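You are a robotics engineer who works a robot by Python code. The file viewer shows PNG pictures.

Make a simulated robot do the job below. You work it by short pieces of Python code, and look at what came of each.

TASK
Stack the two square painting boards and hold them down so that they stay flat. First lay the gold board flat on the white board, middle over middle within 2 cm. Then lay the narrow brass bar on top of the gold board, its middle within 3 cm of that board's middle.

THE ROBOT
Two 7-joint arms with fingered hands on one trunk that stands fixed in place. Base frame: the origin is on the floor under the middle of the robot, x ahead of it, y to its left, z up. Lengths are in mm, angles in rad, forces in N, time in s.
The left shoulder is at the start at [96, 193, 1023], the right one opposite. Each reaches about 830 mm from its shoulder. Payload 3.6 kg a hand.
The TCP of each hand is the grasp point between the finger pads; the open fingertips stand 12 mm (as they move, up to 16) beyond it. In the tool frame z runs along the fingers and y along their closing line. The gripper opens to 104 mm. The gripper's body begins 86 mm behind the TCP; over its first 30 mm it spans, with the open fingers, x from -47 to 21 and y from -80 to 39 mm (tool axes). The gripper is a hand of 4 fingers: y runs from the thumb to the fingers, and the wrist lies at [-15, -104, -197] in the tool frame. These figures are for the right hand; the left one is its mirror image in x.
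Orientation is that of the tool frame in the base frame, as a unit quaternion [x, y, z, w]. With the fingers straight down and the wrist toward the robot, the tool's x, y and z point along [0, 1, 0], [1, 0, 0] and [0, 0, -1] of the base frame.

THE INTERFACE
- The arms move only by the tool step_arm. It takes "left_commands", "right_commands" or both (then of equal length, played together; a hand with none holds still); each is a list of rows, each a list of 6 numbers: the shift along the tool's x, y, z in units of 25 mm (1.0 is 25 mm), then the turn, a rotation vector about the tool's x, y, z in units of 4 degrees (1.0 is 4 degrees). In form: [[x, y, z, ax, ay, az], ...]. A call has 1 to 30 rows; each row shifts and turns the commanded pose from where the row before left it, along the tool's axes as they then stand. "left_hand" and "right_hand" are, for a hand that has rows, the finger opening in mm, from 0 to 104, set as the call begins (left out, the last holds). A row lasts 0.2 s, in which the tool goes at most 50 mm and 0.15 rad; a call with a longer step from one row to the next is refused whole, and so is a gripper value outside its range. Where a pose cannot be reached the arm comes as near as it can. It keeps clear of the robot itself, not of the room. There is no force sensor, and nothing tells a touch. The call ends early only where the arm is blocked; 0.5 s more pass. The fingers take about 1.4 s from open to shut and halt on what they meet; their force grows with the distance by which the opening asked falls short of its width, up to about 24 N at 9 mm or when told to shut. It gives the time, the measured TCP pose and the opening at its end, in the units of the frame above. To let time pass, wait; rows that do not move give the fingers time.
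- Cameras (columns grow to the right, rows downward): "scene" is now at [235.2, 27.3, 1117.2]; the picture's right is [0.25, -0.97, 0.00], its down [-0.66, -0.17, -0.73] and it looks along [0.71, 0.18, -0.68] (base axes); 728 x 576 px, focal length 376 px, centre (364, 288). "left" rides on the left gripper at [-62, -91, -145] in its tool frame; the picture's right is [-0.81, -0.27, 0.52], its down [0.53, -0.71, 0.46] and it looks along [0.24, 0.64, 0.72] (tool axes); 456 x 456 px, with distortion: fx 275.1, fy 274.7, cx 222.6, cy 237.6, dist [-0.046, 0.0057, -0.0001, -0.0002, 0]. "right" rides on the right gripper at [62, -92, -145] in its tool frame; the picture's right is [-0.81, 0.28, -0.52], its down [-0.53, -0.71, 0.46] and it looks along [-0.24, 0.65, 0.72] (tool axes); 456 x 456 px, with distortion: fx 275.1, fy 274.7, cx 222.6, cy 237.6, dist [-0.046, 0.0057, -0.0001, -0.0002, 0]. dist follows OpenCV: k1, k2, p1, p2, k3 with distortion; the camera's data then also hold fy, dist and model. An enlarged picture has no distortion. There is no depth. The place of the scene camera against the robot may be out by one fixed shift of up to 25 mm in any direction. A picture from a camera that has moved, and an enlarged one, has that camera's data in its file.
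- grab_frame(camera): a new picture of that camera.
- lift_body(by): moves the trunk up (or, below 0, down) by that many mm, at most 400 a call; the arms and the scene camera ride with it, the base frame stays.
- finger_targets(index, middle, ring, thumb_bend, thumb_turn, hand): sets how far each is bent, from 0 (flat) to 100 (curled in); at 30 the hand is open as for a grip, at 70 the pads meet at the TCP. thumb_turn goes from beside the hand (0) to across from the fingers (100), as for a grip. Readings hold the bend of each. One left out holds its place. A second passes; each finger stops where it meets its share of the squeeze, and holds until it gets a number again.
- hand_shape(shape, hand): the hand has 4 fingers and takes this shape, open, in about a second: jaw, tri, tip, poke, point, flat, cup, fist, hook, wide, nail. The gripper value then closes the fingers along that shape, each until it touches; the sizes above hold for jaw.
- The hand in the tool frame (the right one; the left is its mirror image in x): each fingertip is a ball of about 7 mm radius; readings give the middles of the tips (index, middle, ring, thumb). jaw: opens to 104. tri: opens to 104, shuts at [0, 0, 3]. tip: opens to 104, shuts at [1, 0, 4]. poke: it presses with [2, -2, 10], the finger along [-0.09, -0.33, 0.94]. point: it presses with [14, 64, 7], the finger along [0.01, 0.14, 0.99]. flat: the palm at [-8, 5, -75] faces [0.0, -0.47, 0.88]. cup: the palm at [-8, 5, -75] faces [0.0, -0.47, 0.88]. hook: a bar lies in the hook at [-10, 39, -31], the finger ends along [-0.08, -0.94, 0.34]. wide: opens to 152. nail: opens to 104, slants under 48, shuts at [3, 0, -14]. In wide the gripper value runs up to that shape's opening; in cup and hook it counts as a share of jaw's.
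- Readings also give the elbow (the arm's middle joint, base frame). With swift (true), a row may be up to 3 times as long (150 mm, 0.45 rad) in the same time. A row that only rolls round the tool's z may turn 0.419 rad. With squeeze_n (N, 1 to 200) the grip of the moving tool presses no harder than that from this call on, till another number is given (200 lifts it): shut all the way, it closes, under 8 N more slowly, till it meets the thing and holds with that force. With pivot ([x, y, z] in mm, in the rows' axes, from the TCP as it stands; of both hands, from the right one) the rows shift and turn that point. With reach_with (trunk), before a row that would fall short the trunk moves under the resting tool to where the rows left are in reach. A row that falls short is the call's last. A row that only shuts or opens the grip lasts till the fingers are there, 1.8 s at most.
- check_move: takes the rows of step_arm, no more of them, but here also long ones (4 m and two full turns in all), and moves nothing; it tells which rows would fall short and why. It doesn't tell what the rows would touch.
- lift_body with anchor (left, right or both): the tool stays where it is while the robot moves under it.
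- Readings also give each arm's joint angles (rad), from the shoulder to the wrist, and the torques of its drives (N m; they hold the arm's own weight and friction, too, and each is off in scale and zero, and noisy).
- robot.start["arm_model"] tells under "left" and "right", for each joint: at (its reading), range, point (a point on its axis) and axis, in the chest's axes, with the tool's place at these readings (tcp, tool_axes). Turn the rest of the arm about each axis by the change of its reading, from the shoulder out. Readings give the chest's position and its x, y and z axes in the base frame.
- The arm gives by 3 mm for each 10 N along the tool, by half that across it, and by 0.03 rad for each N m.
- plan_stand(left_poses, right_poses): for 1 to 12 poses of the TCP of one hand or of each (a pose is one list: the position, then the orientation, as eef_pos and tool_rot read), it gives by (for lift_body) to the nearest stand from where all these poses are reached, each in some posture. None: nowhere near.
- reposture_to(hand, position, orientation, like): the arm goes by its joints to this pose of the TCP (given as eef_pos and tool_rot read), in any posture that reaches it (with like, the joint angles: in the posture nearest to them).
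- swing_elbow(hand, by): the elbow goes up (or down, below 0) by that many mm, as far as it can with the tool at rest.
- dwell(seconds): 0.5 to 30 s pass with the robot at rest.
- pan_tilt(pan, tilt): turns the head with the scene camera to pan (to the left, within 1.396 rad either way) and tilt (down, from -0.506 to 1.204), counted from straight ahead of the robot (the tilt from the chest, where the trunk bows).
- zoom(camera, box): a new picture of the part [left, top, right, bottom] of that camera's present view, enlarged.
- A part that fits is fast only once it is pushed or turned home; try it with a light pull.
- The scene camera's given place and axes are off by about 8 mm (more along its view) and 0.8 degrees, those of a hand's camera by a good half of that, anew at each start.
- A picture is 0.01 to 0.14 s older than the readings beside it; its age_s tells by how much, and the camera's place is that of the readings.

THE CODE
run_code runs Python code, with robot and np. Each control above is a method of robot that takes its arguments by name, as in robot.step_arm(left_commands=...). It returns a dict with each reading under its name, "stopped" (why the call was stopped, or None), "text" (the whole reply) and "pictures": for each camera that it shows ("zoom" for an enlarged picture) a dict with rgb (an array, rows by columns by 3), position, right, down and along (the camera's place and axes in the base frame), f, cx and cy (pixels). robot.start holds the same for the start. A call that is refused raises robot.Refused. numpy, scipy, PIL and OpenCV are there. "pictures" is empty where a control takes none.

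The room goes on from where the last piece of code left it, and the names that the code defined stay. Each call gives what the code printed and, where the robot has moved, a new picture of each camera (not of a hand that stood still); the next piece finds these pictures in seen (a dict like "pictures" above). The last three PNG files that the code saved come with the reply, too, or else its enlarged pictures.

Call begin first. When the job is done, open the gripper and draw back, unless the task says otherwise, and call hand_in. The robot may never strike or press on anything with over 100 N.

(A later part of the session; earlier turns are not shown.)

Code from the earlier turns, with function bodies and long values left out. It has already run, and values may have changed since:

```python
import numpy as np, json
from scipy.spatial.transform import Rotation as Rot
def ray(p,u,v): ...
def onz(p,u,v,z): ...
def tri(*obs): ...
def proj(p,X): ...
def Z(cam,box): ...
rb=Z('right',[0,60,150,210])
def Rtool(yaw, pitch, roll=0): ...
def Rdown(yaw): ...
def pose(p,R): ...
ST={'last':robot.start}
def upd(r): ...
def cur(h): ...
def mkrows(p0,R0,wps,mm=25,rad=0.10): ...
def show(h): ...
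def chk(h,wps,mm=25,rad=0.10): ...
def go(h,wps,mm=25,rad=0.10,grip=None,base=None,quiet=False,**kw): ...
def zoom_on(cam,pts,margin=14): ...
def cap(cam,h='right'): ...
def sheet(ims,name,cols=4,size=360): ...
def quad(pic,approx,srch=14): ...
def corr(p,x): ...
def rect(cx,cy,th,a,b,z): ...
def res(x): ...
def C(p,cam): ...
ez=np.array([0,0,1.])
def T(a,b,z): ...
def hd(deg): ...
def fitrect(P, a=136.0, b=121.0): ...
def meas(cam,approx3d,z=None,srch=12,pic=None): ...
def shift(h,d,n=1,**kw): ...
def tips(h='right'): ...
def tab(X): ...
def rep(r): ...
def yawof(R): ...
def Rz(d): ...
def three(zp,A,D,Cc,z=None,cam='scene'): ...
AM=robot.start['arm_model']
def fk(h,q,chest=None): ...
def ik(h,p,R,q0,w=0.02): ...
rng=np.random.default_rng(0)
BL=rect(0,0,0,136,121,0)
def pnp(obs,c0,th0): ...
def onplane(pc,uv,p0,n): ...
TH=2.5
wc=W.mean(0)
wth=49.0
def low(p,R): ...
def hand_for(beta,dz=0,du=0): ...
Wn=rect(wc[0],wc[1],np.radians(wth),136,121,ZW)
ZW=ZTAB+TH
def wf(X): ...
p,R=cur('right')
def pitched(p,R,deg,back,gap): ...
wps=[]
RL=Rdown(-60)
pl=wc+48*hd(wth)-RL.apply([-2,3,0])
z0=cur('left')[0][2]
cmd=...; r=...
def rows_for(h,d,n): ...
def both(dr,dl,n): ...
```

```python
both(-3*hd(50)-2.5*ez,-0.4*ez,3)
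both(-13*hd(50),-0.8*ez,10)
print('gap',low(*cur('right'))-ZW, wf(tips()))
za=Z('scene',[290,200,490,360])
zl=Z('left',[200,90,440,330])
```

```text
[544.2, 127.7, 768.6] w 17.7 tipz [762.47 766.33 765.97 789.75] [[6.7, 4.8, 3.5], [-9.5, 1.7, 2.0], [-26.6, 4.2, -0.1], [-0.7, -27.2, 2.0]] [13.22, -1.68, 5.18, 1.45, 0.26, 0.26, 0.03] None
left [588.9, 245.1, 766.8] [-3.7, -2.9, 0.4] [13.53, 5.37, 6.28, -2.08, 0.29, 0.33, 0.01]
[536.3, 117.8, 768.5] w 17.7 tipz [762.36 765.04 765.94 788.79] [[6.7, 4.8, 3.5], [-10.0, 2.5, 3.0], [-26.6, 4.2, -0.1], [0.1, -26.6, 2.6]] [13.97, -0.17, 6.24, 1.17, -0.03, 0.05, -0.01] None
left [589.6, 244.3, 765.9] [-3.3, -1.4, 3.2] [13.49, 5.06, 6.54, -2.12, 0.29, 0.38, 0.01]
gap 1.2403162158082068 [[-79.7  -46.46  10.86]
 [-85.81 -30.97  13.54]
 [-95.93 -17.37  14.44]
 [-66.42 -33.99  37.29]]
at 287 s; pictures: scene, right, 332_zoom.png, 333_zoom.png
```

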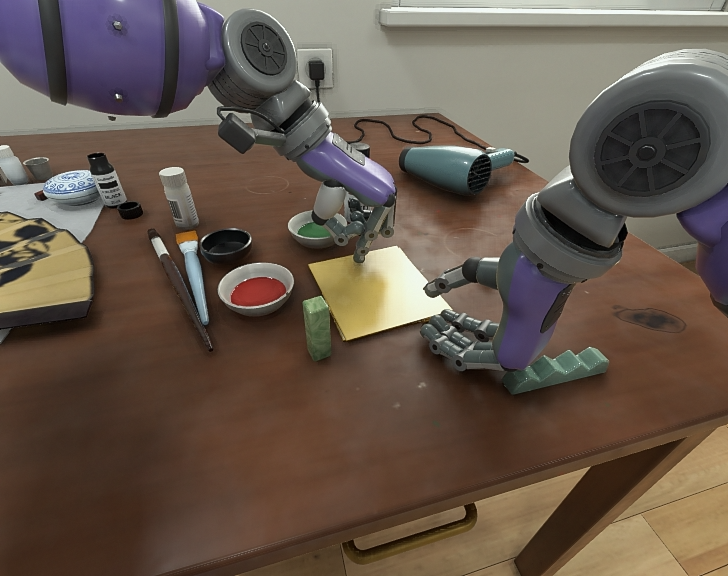

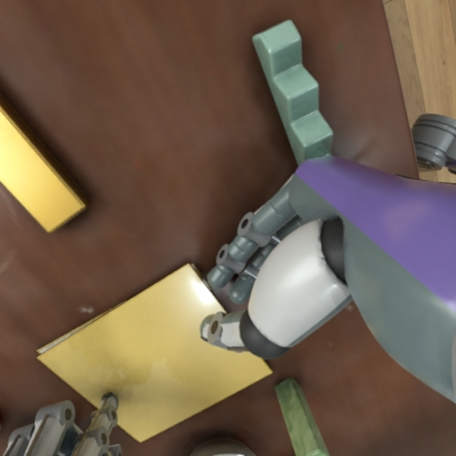

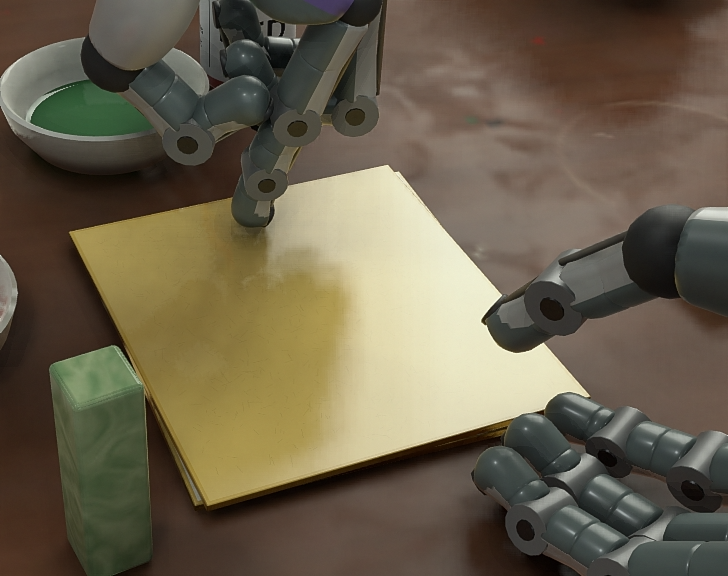

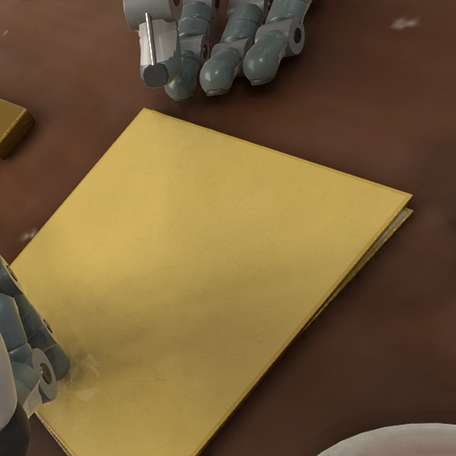

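```python
both(25*ez-3*hd(50),25*ez,4)
both(90*ez,110*ez,6)
r=go('left',[([480,370,930],Rdown(-35))],mm=25)
r=go('right',[([520,-120,900],Rtool(45,30))],mm=25)
r=upd(robot.pan_tilt(pan=0.38,tilt=0.62))
f=C(robot.grab_frame(camera='scene')['pictures']['scene'],'scene')
za=zoom_on('scene',Wn,margin=12); zl=zoom_on('left',Wn,margin=12)
BAR=np.array([[777,23,760],[759,1,760],[632.6,95.6,760],[650,118,760]])
zbar=zoom_on('scene',BAR,margin=14)
```

```text
[534.1, 113.8, 790.6] w 18.3 tipz [786.13 784.68 788.04 810.78] [[7.1, 3.3, 2.7], [-9.6, 5.5, 3.0], [-26.6, 4.2, -0.1], [-1.4, -26.5, 2.8]] [15.75, -0.64, 8.1, 0.89, -0.13, -0.31, 0.06] None
left [590.0, 245.6, 788.9] [-2.5, 0.4, 2.8] [13.92, 6.41, 7.4, -2.8, 0.42, 0.48, 0.05]
[532.1, 114.8, 881.4] w 18.3 tipz [876.93 875.48 878.84 901.58] [[7.1, 3.3, 2.7], [-9.6, 5.5, 3.0], [-26.6, 4.2, -0.1], [-1.4, -26.5, 2.8]] [15.16, -0.62, 6.95, 0.72, -0.17, -0.46, -0.03] None
left [588.7, 247.9, 899.3] [-2.5, 0.4, 2.8] [13.87, 6.94, 6.54, -3.01, 0.42, 0.58, 0.06]
left t 292.2 p [481.7 369.1 931.3] y [ 0.82 -0.57  0.01] z [ 0.   -0.01 -1.  ] grip 0.0 stopped None
   q [0.688, 1.766, 0.506, 1.765, 2.063, -1.356, -0.276] elbow [146.3, 498.8, 1002.6] tq [7.11, 13.06, 7.01, -2.11, 0.33, 0.61, 0.01]
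right t 294.6 p [ 519.7 -121.5  899.4] y [-0.36 -0.35 -0.86] z [ 0.61  0.61 -0.5 ] grip 18.3 stopped None
   q [2.276, 0.909, -0.969, 2.119, -1.44, 1.716, 0.445] elbow [331.9, -423.1, 942.5] tq [11.96, -0.75, 6.06, -1.03, -0.39, -0.29, -0.02]
at 296 s; pictures: scene, right, left, 342_zoom.png, 344_zoom.png, 346_zoom.png
```

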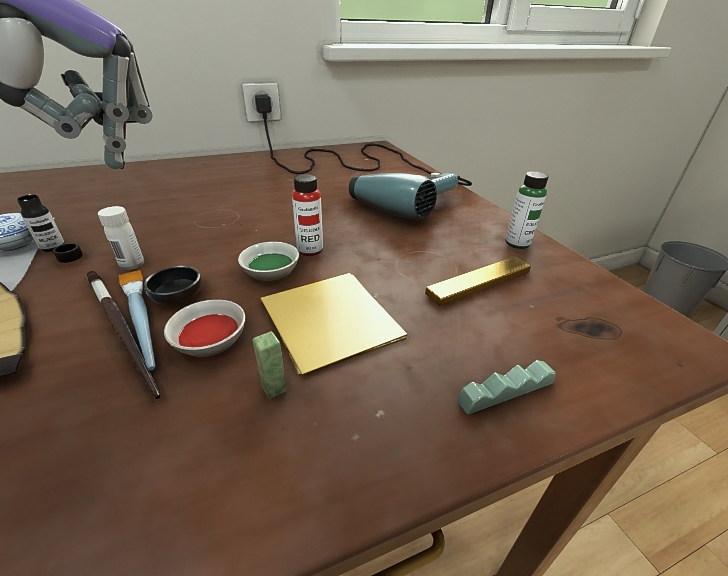

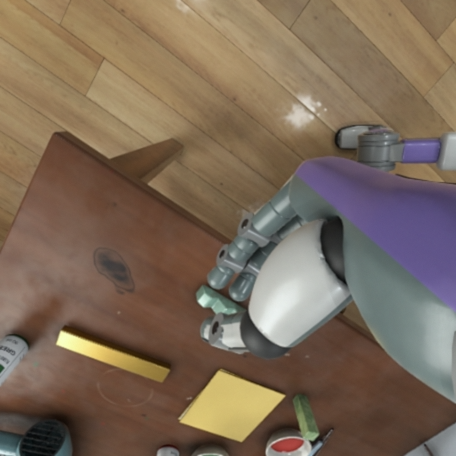

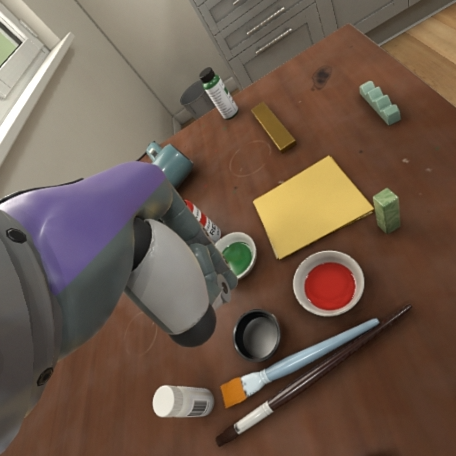

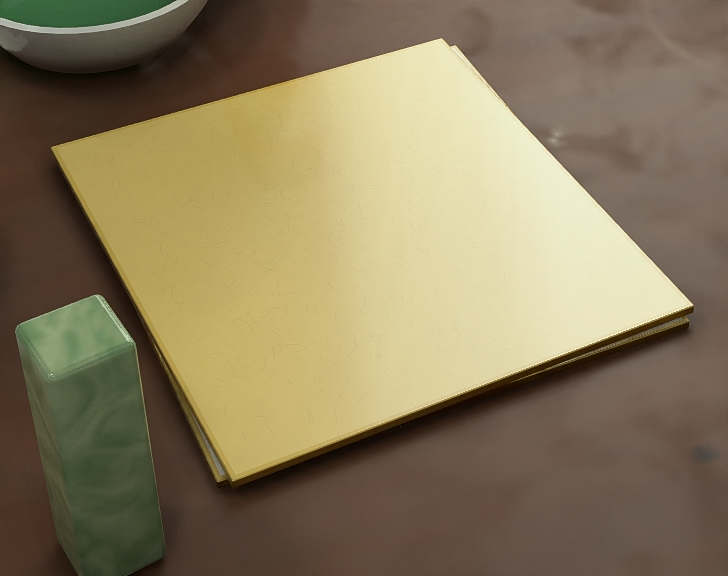

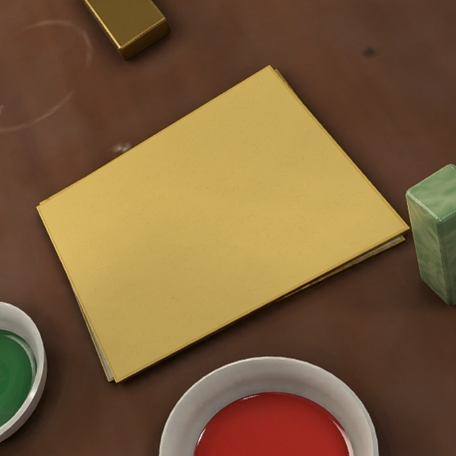

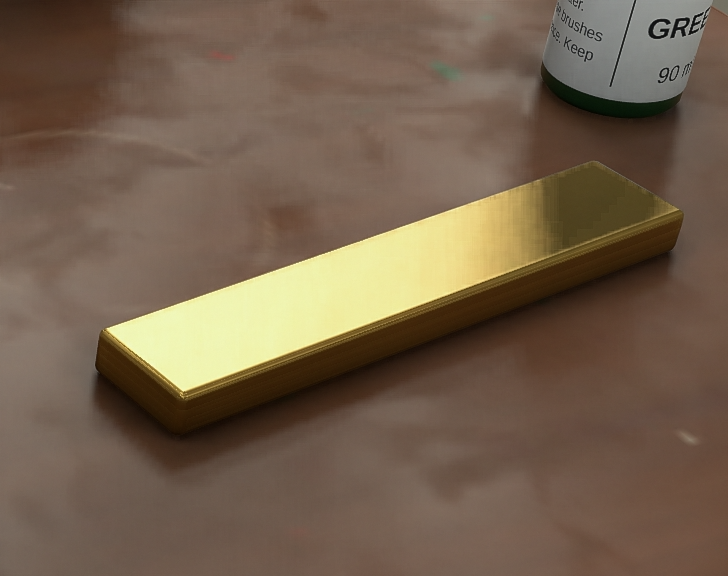

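```python
scn=C(za,'scene'); ZG=ZW+TH
Gs=np.array([onz(scn,*uv,ZG-1) for uv in [(51,147),(443,38),(694,307),(232,480)]]); print('gold',fitrect(Gs))
print('white corners',onz(scn,456,45,ZW-1),onz(scn,690,321,ZW-1),onz(scn,217,482,ZW-1),Wn)
lc=C(zl,'left'); Gl=np.array([onz(lc,*uv,ZG-1) for uv in [(116,382),(37,206),(269,65),(410,231)]]); print('gold L',fitrect(Gl))
bcam=C(zbar,'scene')
top=[(595,161),(684,210),(184,397),(102,329)]
for zz in (759,761):
    Bq=np.array([onz(bcam,*uv,zz) for uv in top]); print(zz,fitrect(Bq))
o=onz(bcam,184,397,760); 
for zz in (746,748,750): print(zz,onz(bcam,183,435,zz),o)
print('tri',tri((bcam,184,397),(C(rb,'right'),8,246)),tri((bcam,684,210),(C(rb,'right'),374,245)),tri((bcam,595,161),(C(rb,'right'),354,205)))
for h,q in (('right',[2.18,0.6,-1.7,1.5,-2.1,0.9,-2.4]),('left',ST['last']['left_joint angles'])):
    q=np.array(q)
    for pp,RR in [(np.array([705,59,830]),Rdown(53)),(np.array([705,59,762]),Rdown(53)),(np.array([560,207,830]),Rdown(4)),(np.array([560,207,767]),Rdown(4))]:
        q,e,a,pts=ik(h,pp,RR,q); print(h,q,round(e,1),round(a,3),'elbow',pts[3].round())
```

```text
gold (array([559.76, 207.61, 753.  ]), np.float64(51.66192467713296), np.float64(136.56540199005335), np.float64(121.3634376500794))
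white corners [651.16 219.81 750.5 ] [562.31 116.17 750.5 ] [470.22 195.73 750.5 ] [[558.76 297.72 752.  ]
 [650.08 218.34 752.  ]
 [560.86 115.7  752.  ]
 [469.54 195.08 752.  ]]
gold L (array([558.17, 205.55, 753.  ]), np.float64(51.53112684397987), np.float64(134.95477580704818), np.float64(121.37704448259024))
759 (array([706.77,  59.94, 759.  ]), np.float64(-36.95733661716134), np.float64(158.83940005458211), np.float64(28.15661523558829))
761 (array([703.51,  59.84, 761.  ]), np.float64(-36.95733661716134), np.float64(157.66720917753446), np.float64(27.948827196245702))
746 [638.57  95.68 746.  ] [633.32  96.16 760.  ]
748 [635.94  95.33 748.  ] [633.32  96.16 760.  ]
750 [633.31  94.98 750.  ] [633.32  96.16 760.  ]
tri (array([632.7 ,  95.8 , 759.99]), [0.5, 0.5]) (array([759.28,   0.8 , 760.23]), [0.4, 0.4]) (array([777.22,  23.22, 759.29]), [0.1, 0.1])
right [ 2.47  0.24 -1.56  1.17 -1.57  0.99 -3.  ] 13.5 0.13 elbow [ 425. -239.  985.]
right [ 2.41  0.24 -1.69  1.19 -1.57  0.85 -3.  ] 11.2 0.113 elbow [ 428. -240.  963.]
right [ 2.56 -0.21 -1.56  1.29 -1.95  1.51 -1.7 ] 0.0 0.0 elbow [ 408. -100. 1010.]
right [ 2.45 -0.2  -1.64  1.34 -2.05  1.46 -1.63] 0.0 0.0 elbow [ 416. -102.  976.]
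left [-0.66  2.57  1.57  1.65  1.09 -1.56  1.92] 62.2 0.343 elbow [392. 338. 983.]
left [-0.8   2.57  1.57  1.66  0.98 -1.52  1.96] 60.5 0.331 elbow [397. 338. 945.]
left [-0.13  2.15  1.05  2.1   1.33 -1.19  1.21] 0.0 0.0 elbow [ 274.  440. 1046.]
left [-0.25  2.14  0.98  2.15  1.15 -1.11  1.33] 0.0 0.0 elbow [ 285.  442. 1023.]
at 296 s; pictures: none, as the robot has not moved
```

```python
path=[(np.array([705,59,762]),Rdown(53)),(np.array([705,59,830]),Rdown(53)),(np.array([560,207,830]),Rdown(4)),(np.array([560,207,767]),Rdown(4))]
for h in ('left','right'):
    rg_=np.array(AM[h]['range']); sols=[]
    for k_ in range(16):
        q,e,a,pts=ik(h,*path[0],rng.uniform(rg_[:,0],rg_[:,1]),w=0.0)
        if e<2 and a<.02 and not any(np.abs(q-s_).max()<.4 for s_ in sols): sols.append(q)
    for q in sols:
        print('--',h)
        for pp,RR in path:
            q,e,a,pts=ik(h,pp,RR,q); print(q,round(e,1),round(a,3),'elbow',pts[3].round(),'wrist',pts[5].round())
chk('left',[(np.array([560,207,900]),Rdown(4)),path[1],path[0]],mm=40,rad=.15)
```

```text
-- left
[ 2.4   0.1  -1.67  1.02  1.08 -1.71  1.8 ] 0.0 0.0 elbow [431. 195. 962.] wrist [630. -15. 959.]
[ 2.52  0.08 -1.66  0.96  1.16 -1.77  1.71] 0.0 0.0 elbow [ 425.  187. 1000.] wrist [ 630.  -15. 1027.]
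[ 2.29  1.03 -1.23  2.1   1.16 -1.57  1.08] 0.0 0.0 elbow [304. 446. 940.] wrist [ 455.  215. 1027.]
[ 2.13  1.06 -1.26  2.15  1.01 -1.47  1.12] 0.0 0.0 elbow [296. 451. 911.] wrist [455. 215. 964.]
-- left
[ 1.83 -0.35 -0.17  1.02  2.48  1.89 -2.13] 0.0 0.0 elbow [393.  81. 825.] wrist [630. -15. 959.]
[ 1.99 -0.37 -0.11  0.96  2.45  1.95 -2.19] 0.0 0.0 elbow [404.  75. 871.] wrist [ 630.  -15. 1027.]
[ 1.37 -0.02 -0.1   2.22  2.86  2.01 -3.  ] 38.9 0.315 elbow [331. 185. 700.] wrist [435. 162. 969.]
[ 1.27 -0.01 -0.11  2.2   2.86  2.01 -3.  ] 23.7 0.239 elbow [307. 186. 680.] wrist [442. 161. 935.]
-- left
[ 2.47  0.09 -1.81  1.02 -1.93  1.64 -1.31] 0.0 0.0 elbow [429. 192. 980.] wrist [630. -15. 959.]
[ 2.58  0.07 -1.78  0.96 -1.87  1.71 -1.41] 0.0 0.0 elbow [ 422.  185. 1014.] wrist [ 630.  -15. 1027.]
[ 2.35  1.04 -1.3   2.1  -1.97  1.54 -2.05] 0.0 0.0 elbow [301. 447. 949.] wrist [ 455.  215. 1027.]
[ 2.22  1.07 -1.36  2.15 -2.11  1.44 -1.99] 0.0 0.0 elbow [294. 452. 924.] wrist [455. 215. 964.]
-- right
[ 2.16  0.13 -1.15  0.97  1.33 -1.18 -0.17] 0.0 0.0 elbow [ 431. -208.  900.] wrist [654. -33. 959.]
[ 2.28  0.1  -1.12  0.9   1.38 -1.27 -0.18] 0.0 0.0 elbow [ 433. -198.  940.] wrist [ 654.  -33. 1027.]
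[ 2.5  -0.21 -1.48  1.29  1.11 -1.58  1.41] 0.0 0.0 elbow [412. -99. 993.] wrist [ 457.  185. 1027.]
[ 2.36 -0.2  -1.54  1.34  0.99 -1.54  1.47] 0.0 0.0 elbow [ 419. -102.  952.] wrist [457. 185. 964.]
-- right
[ 2.14  0.12 -1.11  0.97 -1.85  1.2   2.96] 0.0 0.0 elbow [ 431. -206.  895.] wrist [654. -33. 959.]
[ 2.31  0.11 -1.19  0.9  -1.69  1.24  2.97] 0.0 0.0 elbow [ 432. -201.  947.] wrist [ 654.  -33. 1027.]
[ 2.97 -0.27 -2.57  1.37  0.33  0.14  3.  ] 70.8 0.58 elbow [ 367.  -95. 1097.] wrist [545.  73. 942.]
[ 2.37 -0.2  -1.54  1.34  0.99 -1.53  1.47] 0.0 0.0 elbow [ 419. -102.  954.] wrist [457. 185. 964.]
13 left hand would fall short: row 9, 10, 11 (row 9: joint 2 at its end (1 is at the shoulder); short by 39.0 mm and 0.14 rad; another posture of the arm reaches the last pose; with reach_with the robot looks for a place from which the rows are in reach)
left fingertips at the last pose, as now bent (base frame): [[708.0, 58.0, 756.0], [696.0, 61.0, 806.0], [681.0, 69.0, 814.0], [708.0, 53.0, 800.0]]
at 296 s; pictures: scene
```

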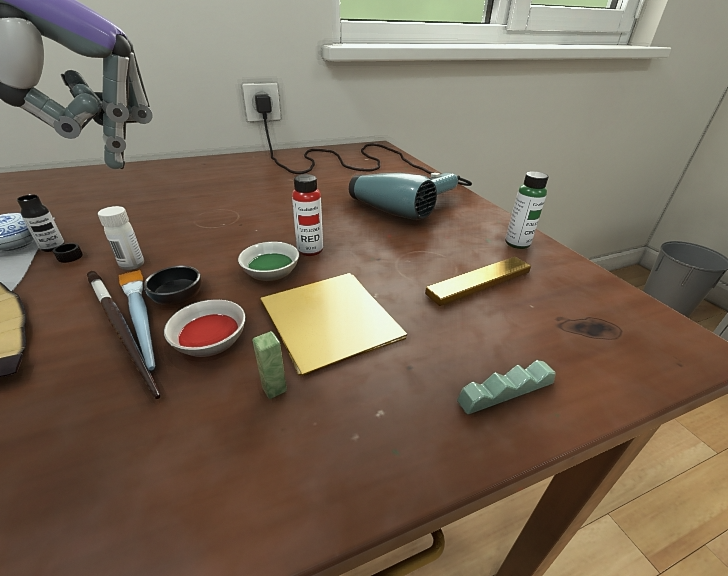

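```python
r=go('right',[([500,-310,900],Rtool(30,20))],mm=25)
r=upd(robot.hand_shape(shape='jaw',hand='left'))
r=go('left',[([490,340,980],Rdown(-10))],mm=25,grip=50)
q0=np.array(ST['last']['left_joint angles']); pT,RT=np.array([530,250,970.]),Rdown(4)
q1,e,a,pts=ik('left',pT,RT,np.array([2.2,1.1,-1.1,2.1,1.2,-1.6,0.9]),w=0.3); print(q1,e,a)
zs=[]
for s_ in np.linspace(0,1,9):
    pp,RR,pts=fk('left',q0+(q1-q0)*s_); zs.append(pp[2]); print(pp.round(),pts[3].round())
if min(zs)>900:
    r=upd(robot.reposture_to(hand='left',position=[float(v) for v in pT],orientation=[float(v) for v in RT.as_quat()],like=[float(v) for v in q1])); show('left')
    chk('left',[(np.array([620,140,900]),Rdown(25)),path[1],path[0]],mm=40,rad=.15)
```

```text
right t 297.6 p [ 500.2 -310.   901.6] y [-0.3  -0.17 -0.94] z [ 0.81  0.47 -0.34] grip 18.3 stopped None
   q [2.073, 1.6, -0.86, 2.171, -1.33, 1.393, 0.106] elbow [137.3, -504.7, 949.5] tq [5.71, 2.48, 6.97, -0.83, -0.2, -0.59, -0.02]
left t 300.3 p [490.2 338.  977.6] y [ 0.98 -0.17 -0.  ] z [-0.  0. -1.] grip 46.2 stopped None
   q [0.757, 1.979, 0.475, 1.866, 1.946, -1.274, 0.304] elbow [140.5, 474.9, 1068.1] tq [7.96, 10.43, 6.63, -3.68, -0.08, 0.69, 0.0]
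[ 2.53  1.02 -1.04  1.93  1.4  -1.84  0.88] 0.011086655068392568 8.647353217568293e-05
[490. 338. 978.] [ 140.  474. 1070.]
[474. 376. 966.] [ 122.  489. 1034.]
[467. 393. 947.] [120. 500. 996.]
[470. 391. 928.] [133. 504. 962.]
[481. 373. 916.] [160. 503. 937.]
[496. 346. 914.] [195. 497. 927.]
[511. 313. 923.] [233. 485. 932.]
[523. 279. 942.] [268. 467. 954.]
[530. 250. 970.] [295. 446. 990.]
left t 304.2 p [530.4 249.9 969.6] y [ 1.    0.07 -0.  ] z [-0. -0. -1.] grip 50.1 stopped None
   q [2.702, 1.063, -1.265, 1.927, 1.47, -1.733, 0.894] elbow [278.4, 450.1, 1011.1] tq [11.8, -3.27, 6.59, -2.34, -0.43, 0.52, -0.04]
10 every row is in reach
left fingertips at the last pose, as now bent (base frame): [[728.0, 81.0, 758.0], [715.0, 92.0, 759.0], [703.0, 102.0, 762.0], [685.0, 33.0, 759.0]]
at 304 s; pictures: scene, right, left
```

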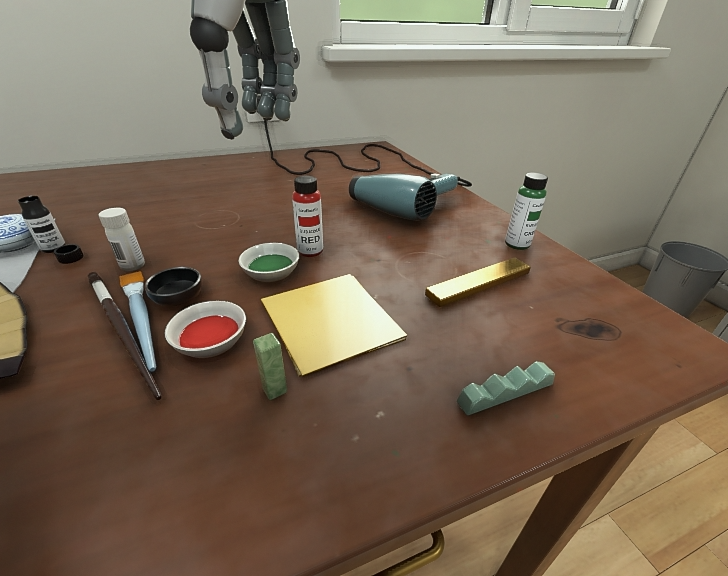

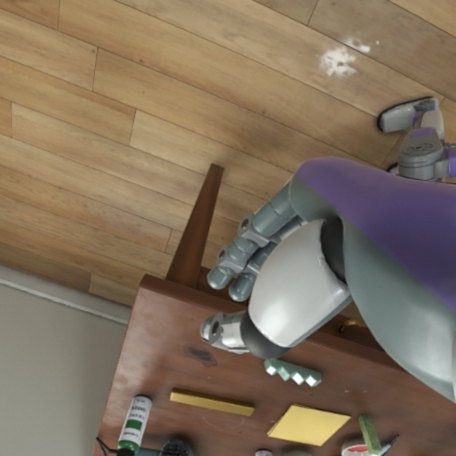

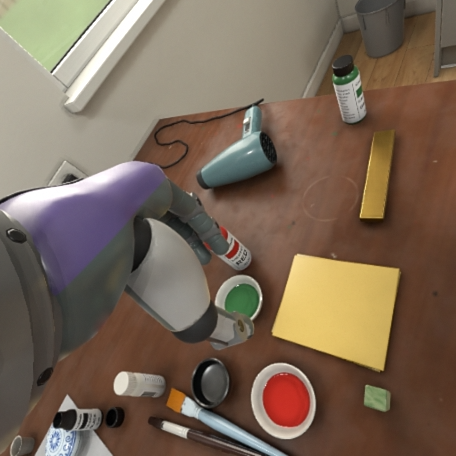

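```python
Bq=np.array([onz(bcam,*uv,760) for uv in top]); bcen,bth,_,_=fitrect(Bq); print(bcen,bth)
RB=Rdown(bth+90); PB=bcen-3*RB.apply([1,0,0]); PB[2]=763
r=go('left',[(np.array([620,140,900]),Rdown(25)),(PB+70*ez,RB)],mm=20,rad=0.08,grip=44)
r=go('left',[(PB+22*ez,RB)],mm=10)
print(r['left_fingertips'])
zl=zoom_on('left',Bq,margin=20); za=zoom_on('scene',Bq,margin=25)
lc=C(zl,'left') if zl else None
if zl: print([proj(lc,X).round() for X in Bq])
```

```text
[705.14  59.89 760.  ] -36.95733661716132
left t 307.6 p [706.2  59.5 831.8] y [ 0.6  0.8 -0. ] z [-0. -0. -1.] grip 44.6 stopped None
   q [2.473, 0.068, -1.56, 0.93, 1.058, -1.806, 1.677] elbow [428.4, 183.9, 992.1] tq [20.7, 0.03, 4.63, -1.13, -0.76, 0.07, -0.03]
left t 309.1 p [709.1  57.5 785.9] y [0.6 0.8 0. ] z [ 0.  0. -1.] grip 44.6 stopped None
   q [2.393, 0.077, -1.574, 0.967, 1.009, -1.766, 1.733] elbow [430.2, 186.6, 962.7] tq [20.09, 0.25, 5.41, -0.85, -0.72, 0.1, -0.01]
[[-6.5, 29.3, 3.8], [10.8, 29.6, 4.2], [27.5, 29.5, 0.5], [-0.4, -30.0, 2.7]]
[array([362.,  87.]), array([404., 141.]), array([ 57., 338.]), array([ 49., 275.])]
at 309 s; pictures: scene, left, 359_zoom.png, 361_zoom.png
```

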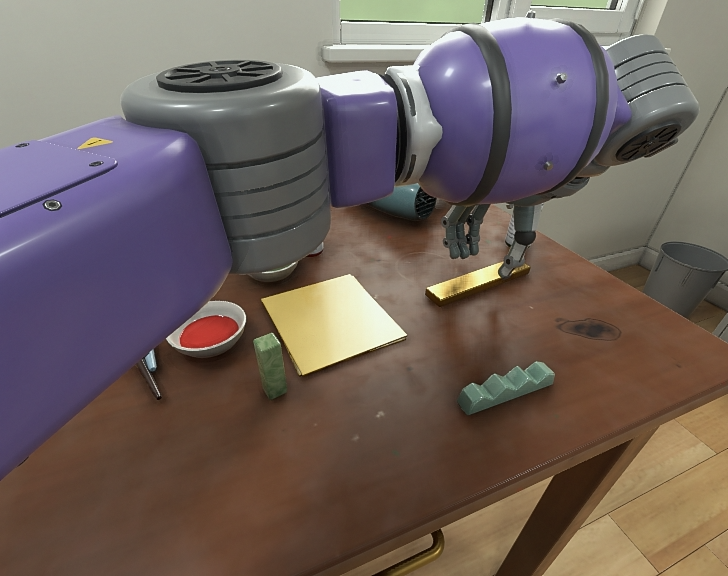

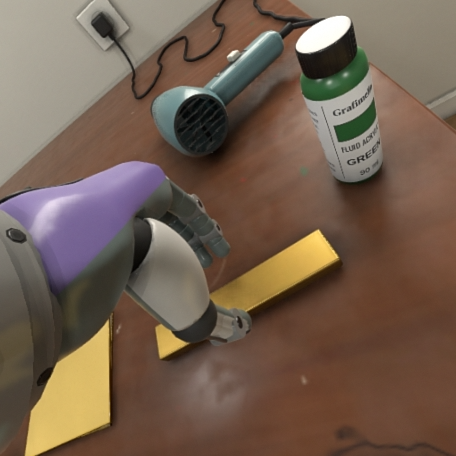

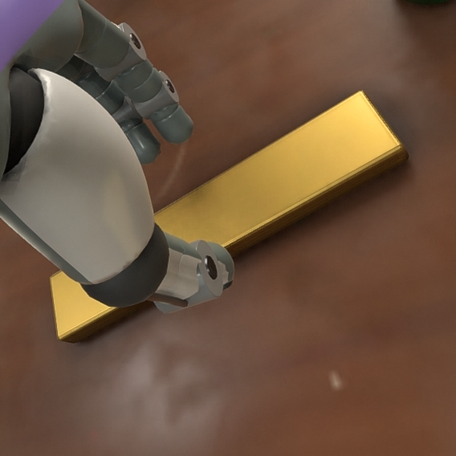

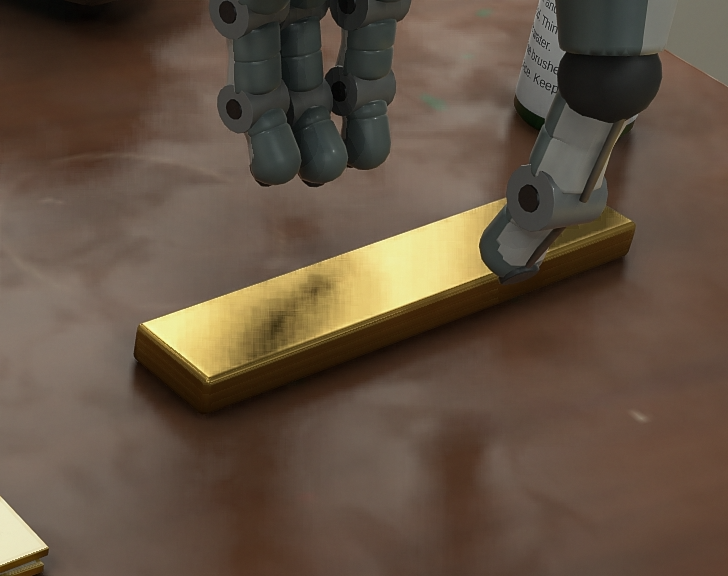

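```python
def repl(r): print(r['left_eef_pos'],'w',r['left_grip_width'],'tipz',tips('left')[:,2],r['left_fingertips'],r['left_joint torques'],r['stopped'])
p,R=cur('left')
repl(shift('left',PB+3*ez-p,n=5,left_hand=38))
for i in range(6):
    r=shift('left',[0,0,-1.5]); repl(r)
    if r['left_joint torques'][0]<18.7: break
zl=Z('left',[150,180,370,400])
```

```text
[707.9, 57.7, 765.0] w 35.3 tipz [761.11 761.41 765.4  761.78] [[-6.2, 25.0, 4.0], [11.1, 25.9, 3.7], [27.5, 27.5, -0.3], [-0.2, -27.3, 3.1]] [20.29, 0.13, 5.56, -0.62, -0.79, 0.08, -0.01] None
[706.4, 57.6, 764.5] w 35.3 tipz [760.61 760.91 764.9  761.28] [[-6.2, 25.0, 4.0], [11.1, 25.9, 3.7], [27.5, 27.5, -0.3], [-0.2, -27.3, 3.1]] [20.42, 1.16, 5.5, -0.31, -0.8, -0.11, 0.09] None
[708.2, 57.3, 762.9] w 35.3 tipz [759.01 759.31 763.3  759.68] [[-6.2, 25.0, 4.0], [11.1, 25.9, 3.7], [27.5, 27.5, -0.3], [-0.2, -27.3, 3.1]] [20.32, 0.94, 5.35, -0.14, -0.75, -0.14, 0.08] None
[707.0, 58.1, 762.1] w 37.3 tipz [758.62 758.51 762.5  758.88] [[-6.1, 26.6, 3.6], [11.1, 25.9, 3.7], [27.5, 27.5, -0.3], [-0.2, -27.3, 3.1]] [19.25, 0.28, 5.32, -0.5, -0.56, -0.03, 0.1] None
[708.8, 57.9, 762.8] w 38.7 tipz [760.07 759.55 763.13 759.03] [[-6.2, 26.1, 2.8], [11.1, 25.0, 3.3], [27.5, 27.5, -0.3], [0.3, -25.9, 3.7]] [18.33, 0.35, 4.7, -0.25, -0.27, 0.13, 0.08] None
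at 313 s; pictures: scene, left, 368_zoom.png
```

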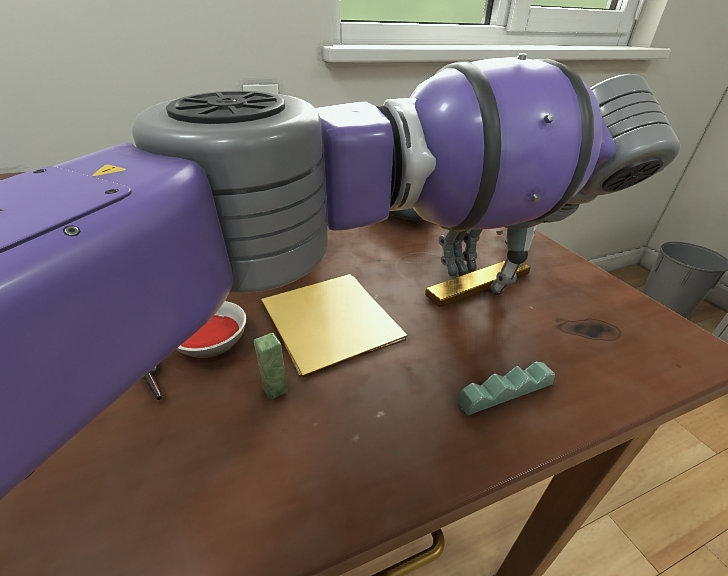

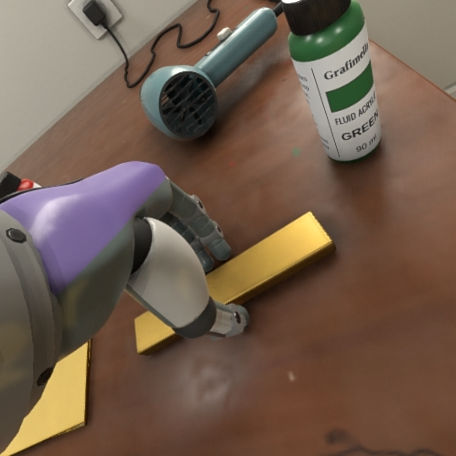

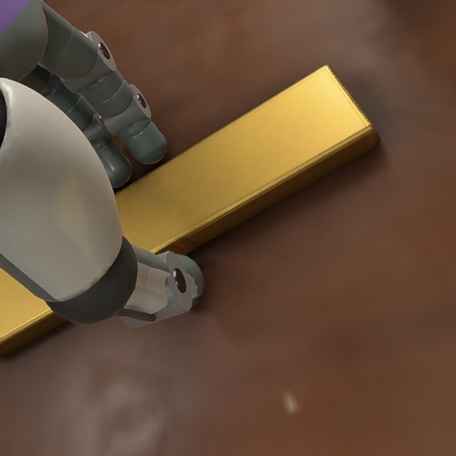

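```python
repl(shift('left',[0,0,0],n=3,left_hand=0,squeeze_n=20))
zl=Z('left',[130,180,370,400])
repl(shift('left',[0,0,11],n=6))
zl2=Z('left',[130,180,370,400])
za=Z('scene',[410,215,550,326])
```

```text
[707.6, 56.6, 761.2] w 22.7 tipz [757.02 757.39 761.46 758.49] [[-5.9, 18.4, 4.2], [10.6, 19.1, 3.8], [27.1, 19.6, -0.3], [0.0, -21.3, 2.7]] [17.89, 1.77, 4.0, -0.53, -0.74, -0.16, 0.07] None
[709.1, 59.9, 769.3] w 22.0 tipz [765.19 765.58 769.37 766.51] [[-5.9, 18.4, 4.2], [10.6, 19.1, 3.8], [28.1, 19.7, 0.0], [0.0, -21.3, 2.7]] [23.67, 0.39, 6.26, -0.88, -1.2, -0.15, 0.04] None
at 316 s; pictures: scene, left, 371_zoom.png, 373_zoom.png, 374_zoom.png
```

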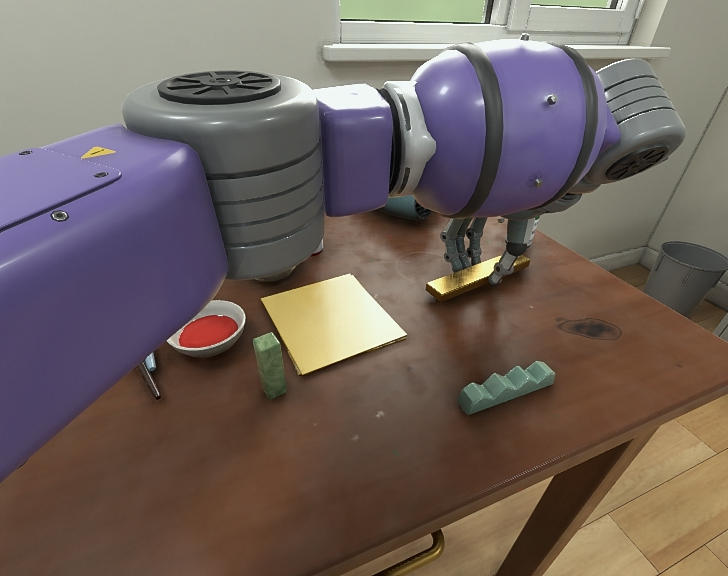

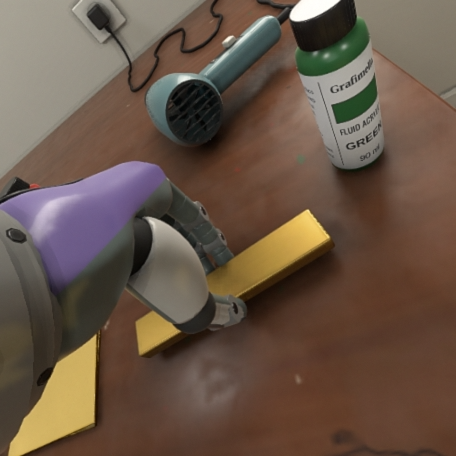

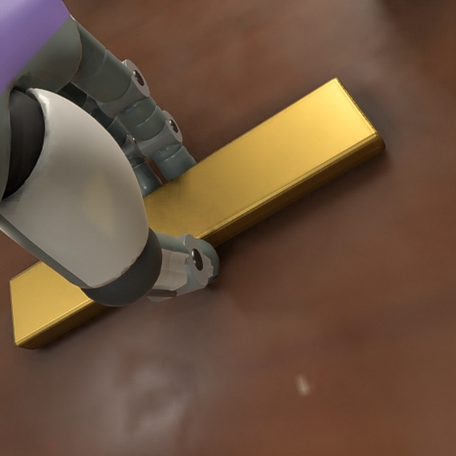

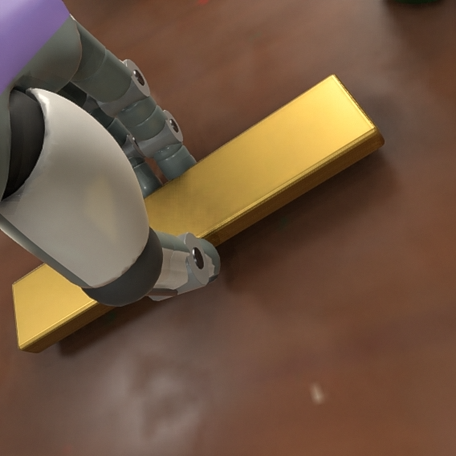

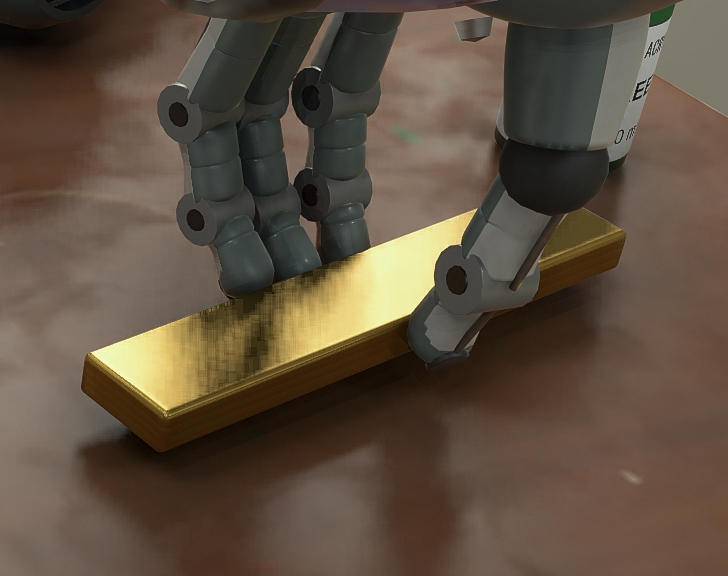

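```python
repl(shift('left',[0,0,4],n=3))
zl1=Z('left',[130,180,370,400])
repl(upd(robot.dwell(seconds=5)))
zl2=Z('left',[130,180,370,400])
za=Z('scene',[410,215,550,326])
```

```text
[706.9, 58.1, 775.3] w 22.0 tipz [771.19 771.58 775.37 772.51] [[-5.9, 18.4, 4.2], [10.6, 19.1, 3.8], [28.1, 19.7, 0.0], [0.0, -21.3, 2.7]] [23.67, 0.09, 6.54, -1.1, -1.22, -0.07, 0.02] None
[707.0, 58.0, 775.0] w 20.7 tipz [770.89 770.48 774.87 772.21] [[-5.9, 18.4, 4.2], [9.7, 19.0, 4.6], [27.1, 18.8, 0.2], [0.0, -21.3, 2.7]] [23.32, 0.36, 6.49, -0.48, -1.21, -0.13, 0.04] None
at 322 s; pictures: scene, left, 377_zoom.png, 379_zoom.png, 380_zoom.png
```

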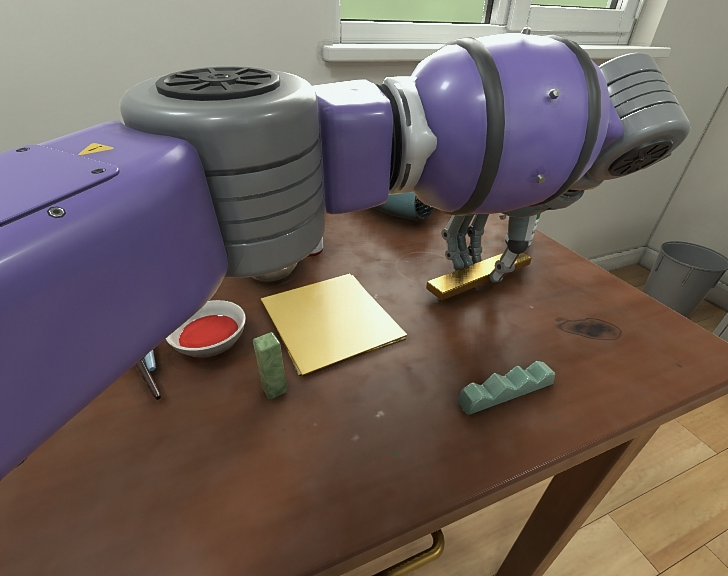

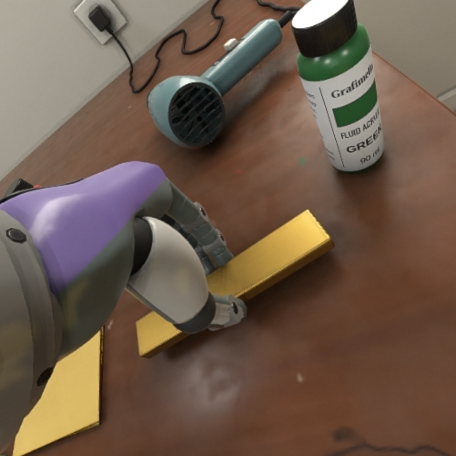

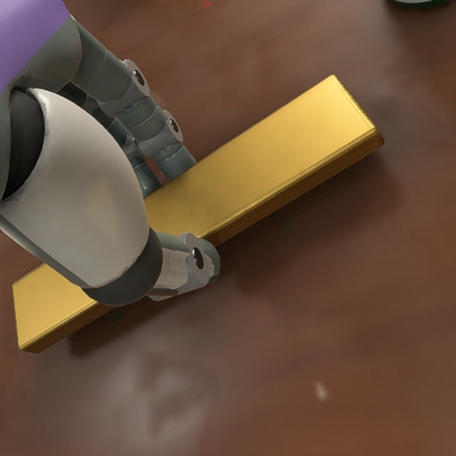

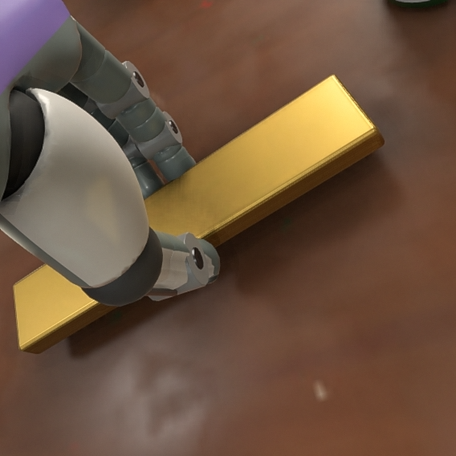

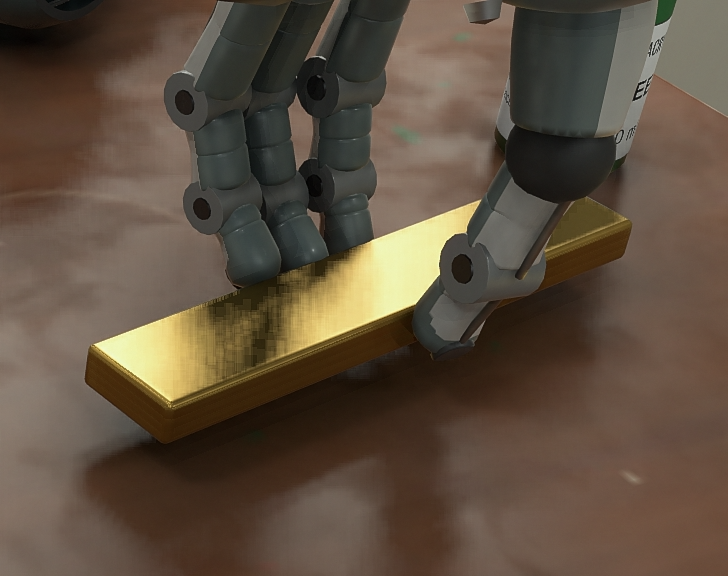

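```python
BARL=rect(0,0,0,158,28,0)
def pnpbar(obs,c0,th0):
    global BL
    keep=BL; BL=BARL
    try: return pnp(obs,c0,th0)
    finally: BL=keep
p,R=cur('left')
c_,R_,e=pnpbar([(C(za,'scene'),[(585,195),(632,221),(172,403),(91,344)])],[705,60,773],-37); print(c_,R_.as_euler('ZYX',degrees=True),e,R.inv().apply(c_-p))
gcen,gth2,_,_=fitrect(Gs)
RP=Rdown(gth2+41.7-90); PP=gcen-3*RP.apply([1,0,0]); PP[2]=788
wps=[(p+16*ez,R),(np.array([615,125,792]),Rdown(12)),(PP,RP)]
chk('left',wps+[(PP-22*ez,RP)],mm=30,rad=.15)
r=go('left',wps,mm=8,rad=0.04); repl(r)
zl=Z('left',[90,150,400,456]); za=zoom_on('scene',Wn,margin=22)
```

```text
[739.76  60.35 749.38] [-42.45  -4.78  -5.88] 4.286664978327376 [-24.84  21.36  25.73]
11 every row is in reach
left fingertips at the last pose, as now bent (base frame): [[579.0, 200.0, 762.0], [579.0, 216.0, 762.0], [578.0, 233.0, 766.0], [540.0, 204.0, 763.0]]
left t 329.8 p [560.4 204.  788.1] y [1.   0.06 0.  ] z [ 0. -0. -1.] grip 21.3 stopped None
   q [2.388, 1.066, -1.511, 2.136, 1.098, -1.395, 1.166] elbow [292.0, 452.0, 958.1] tq [15.79, -0.96, 9.29, -1.19, -1.0, 0.52, 0.04]
[560.4, 204.0, 788.1] w 21.3 tipz [783.93 784.61 788.78 784.97] [[-5.9, 18.4, 4.2], [10.7, 18.9, 3.5], [28.2, 15.5, -0.7], [0.5, -20.0, 3.1]] [15.79, -0.96, 9.29, -1.19, -1.0, 0.52, 0.04] None
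at 330 s; pictures: scene, left, 385_zoom.png, 387_zoom.png
```

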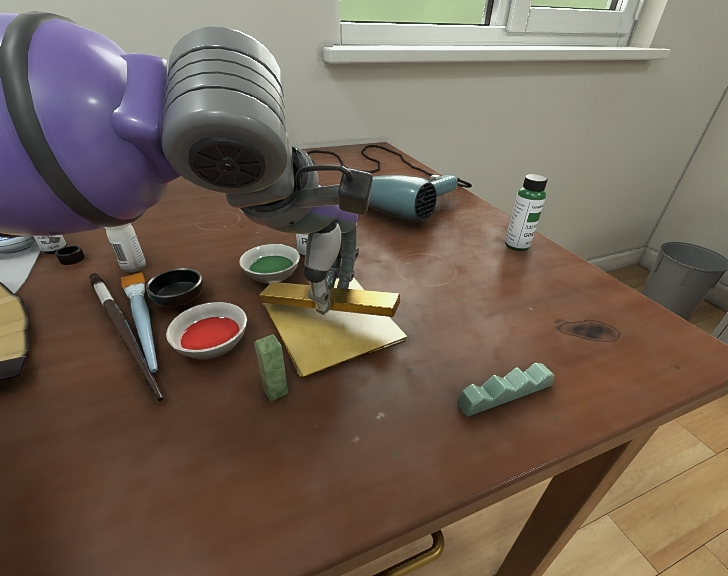

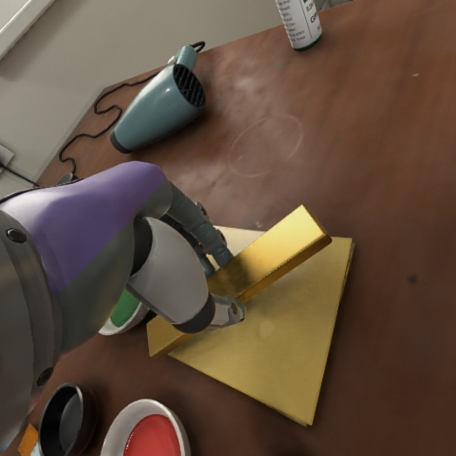

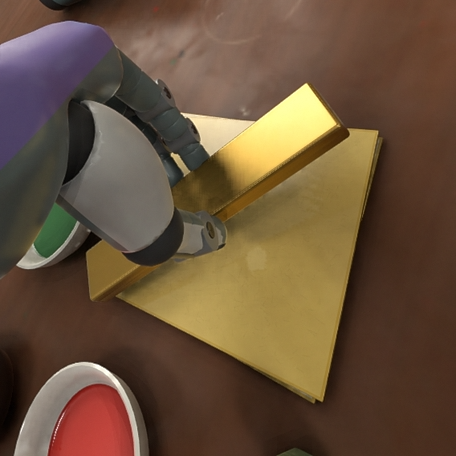

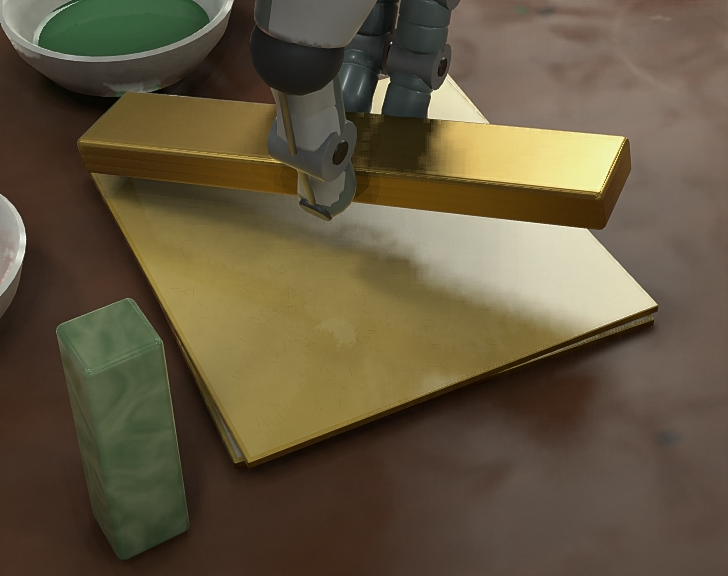

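```python
repl(shift('left',[-0.5,0,-17],n=8))
for i in range(7):
    r=shift('left',[0,0,-1.5]); repl(r)
    if r['left_eef_pos'][2]<766.5 or r['left_joint torques'][0]<12.0: break
zl=Z('left',[90,150,400,456]); za=zoom_on('scene',Wn,margin=22)
```

```text
[561.5, 204.6, 773.5] w 21.2 tipz [769.31 770.05 775.18 769.94] [[-5.9, 18.4, 4.2], [10.9, 18.1, 3.6], [28.2, 14.9, -1.4], [0.8, -21.4, 3.5]] [13.15, -0.4, 8.07, -0.72, -0.64, 0.5, 0.23] None
[560.7, 204.6, 771.2] w 21.2 tipz [767.01 767.75 772.88 767.64] [[-5.9, 18.4, 4.2], [10.9, 18.1, 3.6], [28.2, 14.9, -1.4], [0.8, -21.4, 3.5]] [13.46, -0.34, 7.82, -0.47, -0.69, 0.52, 0.22] None
[558.7, 205.1, 771.1] w 21.1 tipz [766.91 767.65 772.88 767.54] [[-5.9, 18.4, 4.2], [10.9, 18.1, 3.6], [26.9, 16.2, -1.5], [0.8, -21.4, 3.5]] [13.18, 0.17, 7.45, -0.06, -0.33, 0.4, 0.18] None
[558.8, 205.0, 771.0] w 21.1 tipz [766.84 767.56 772.76 767.41] [[-5.9, 18.4, 4.2], [10.9, 18.1, 3.6], [26.9, 16.2, -1.5], [0.8, -21.4, 3.5]] [11.64, 0.32, 6.83, -0.81, -0.26, 0.6, 0.19] None
at 333 s; pictures: scene, left, 393_zoom.png, 395_zoom.png
```

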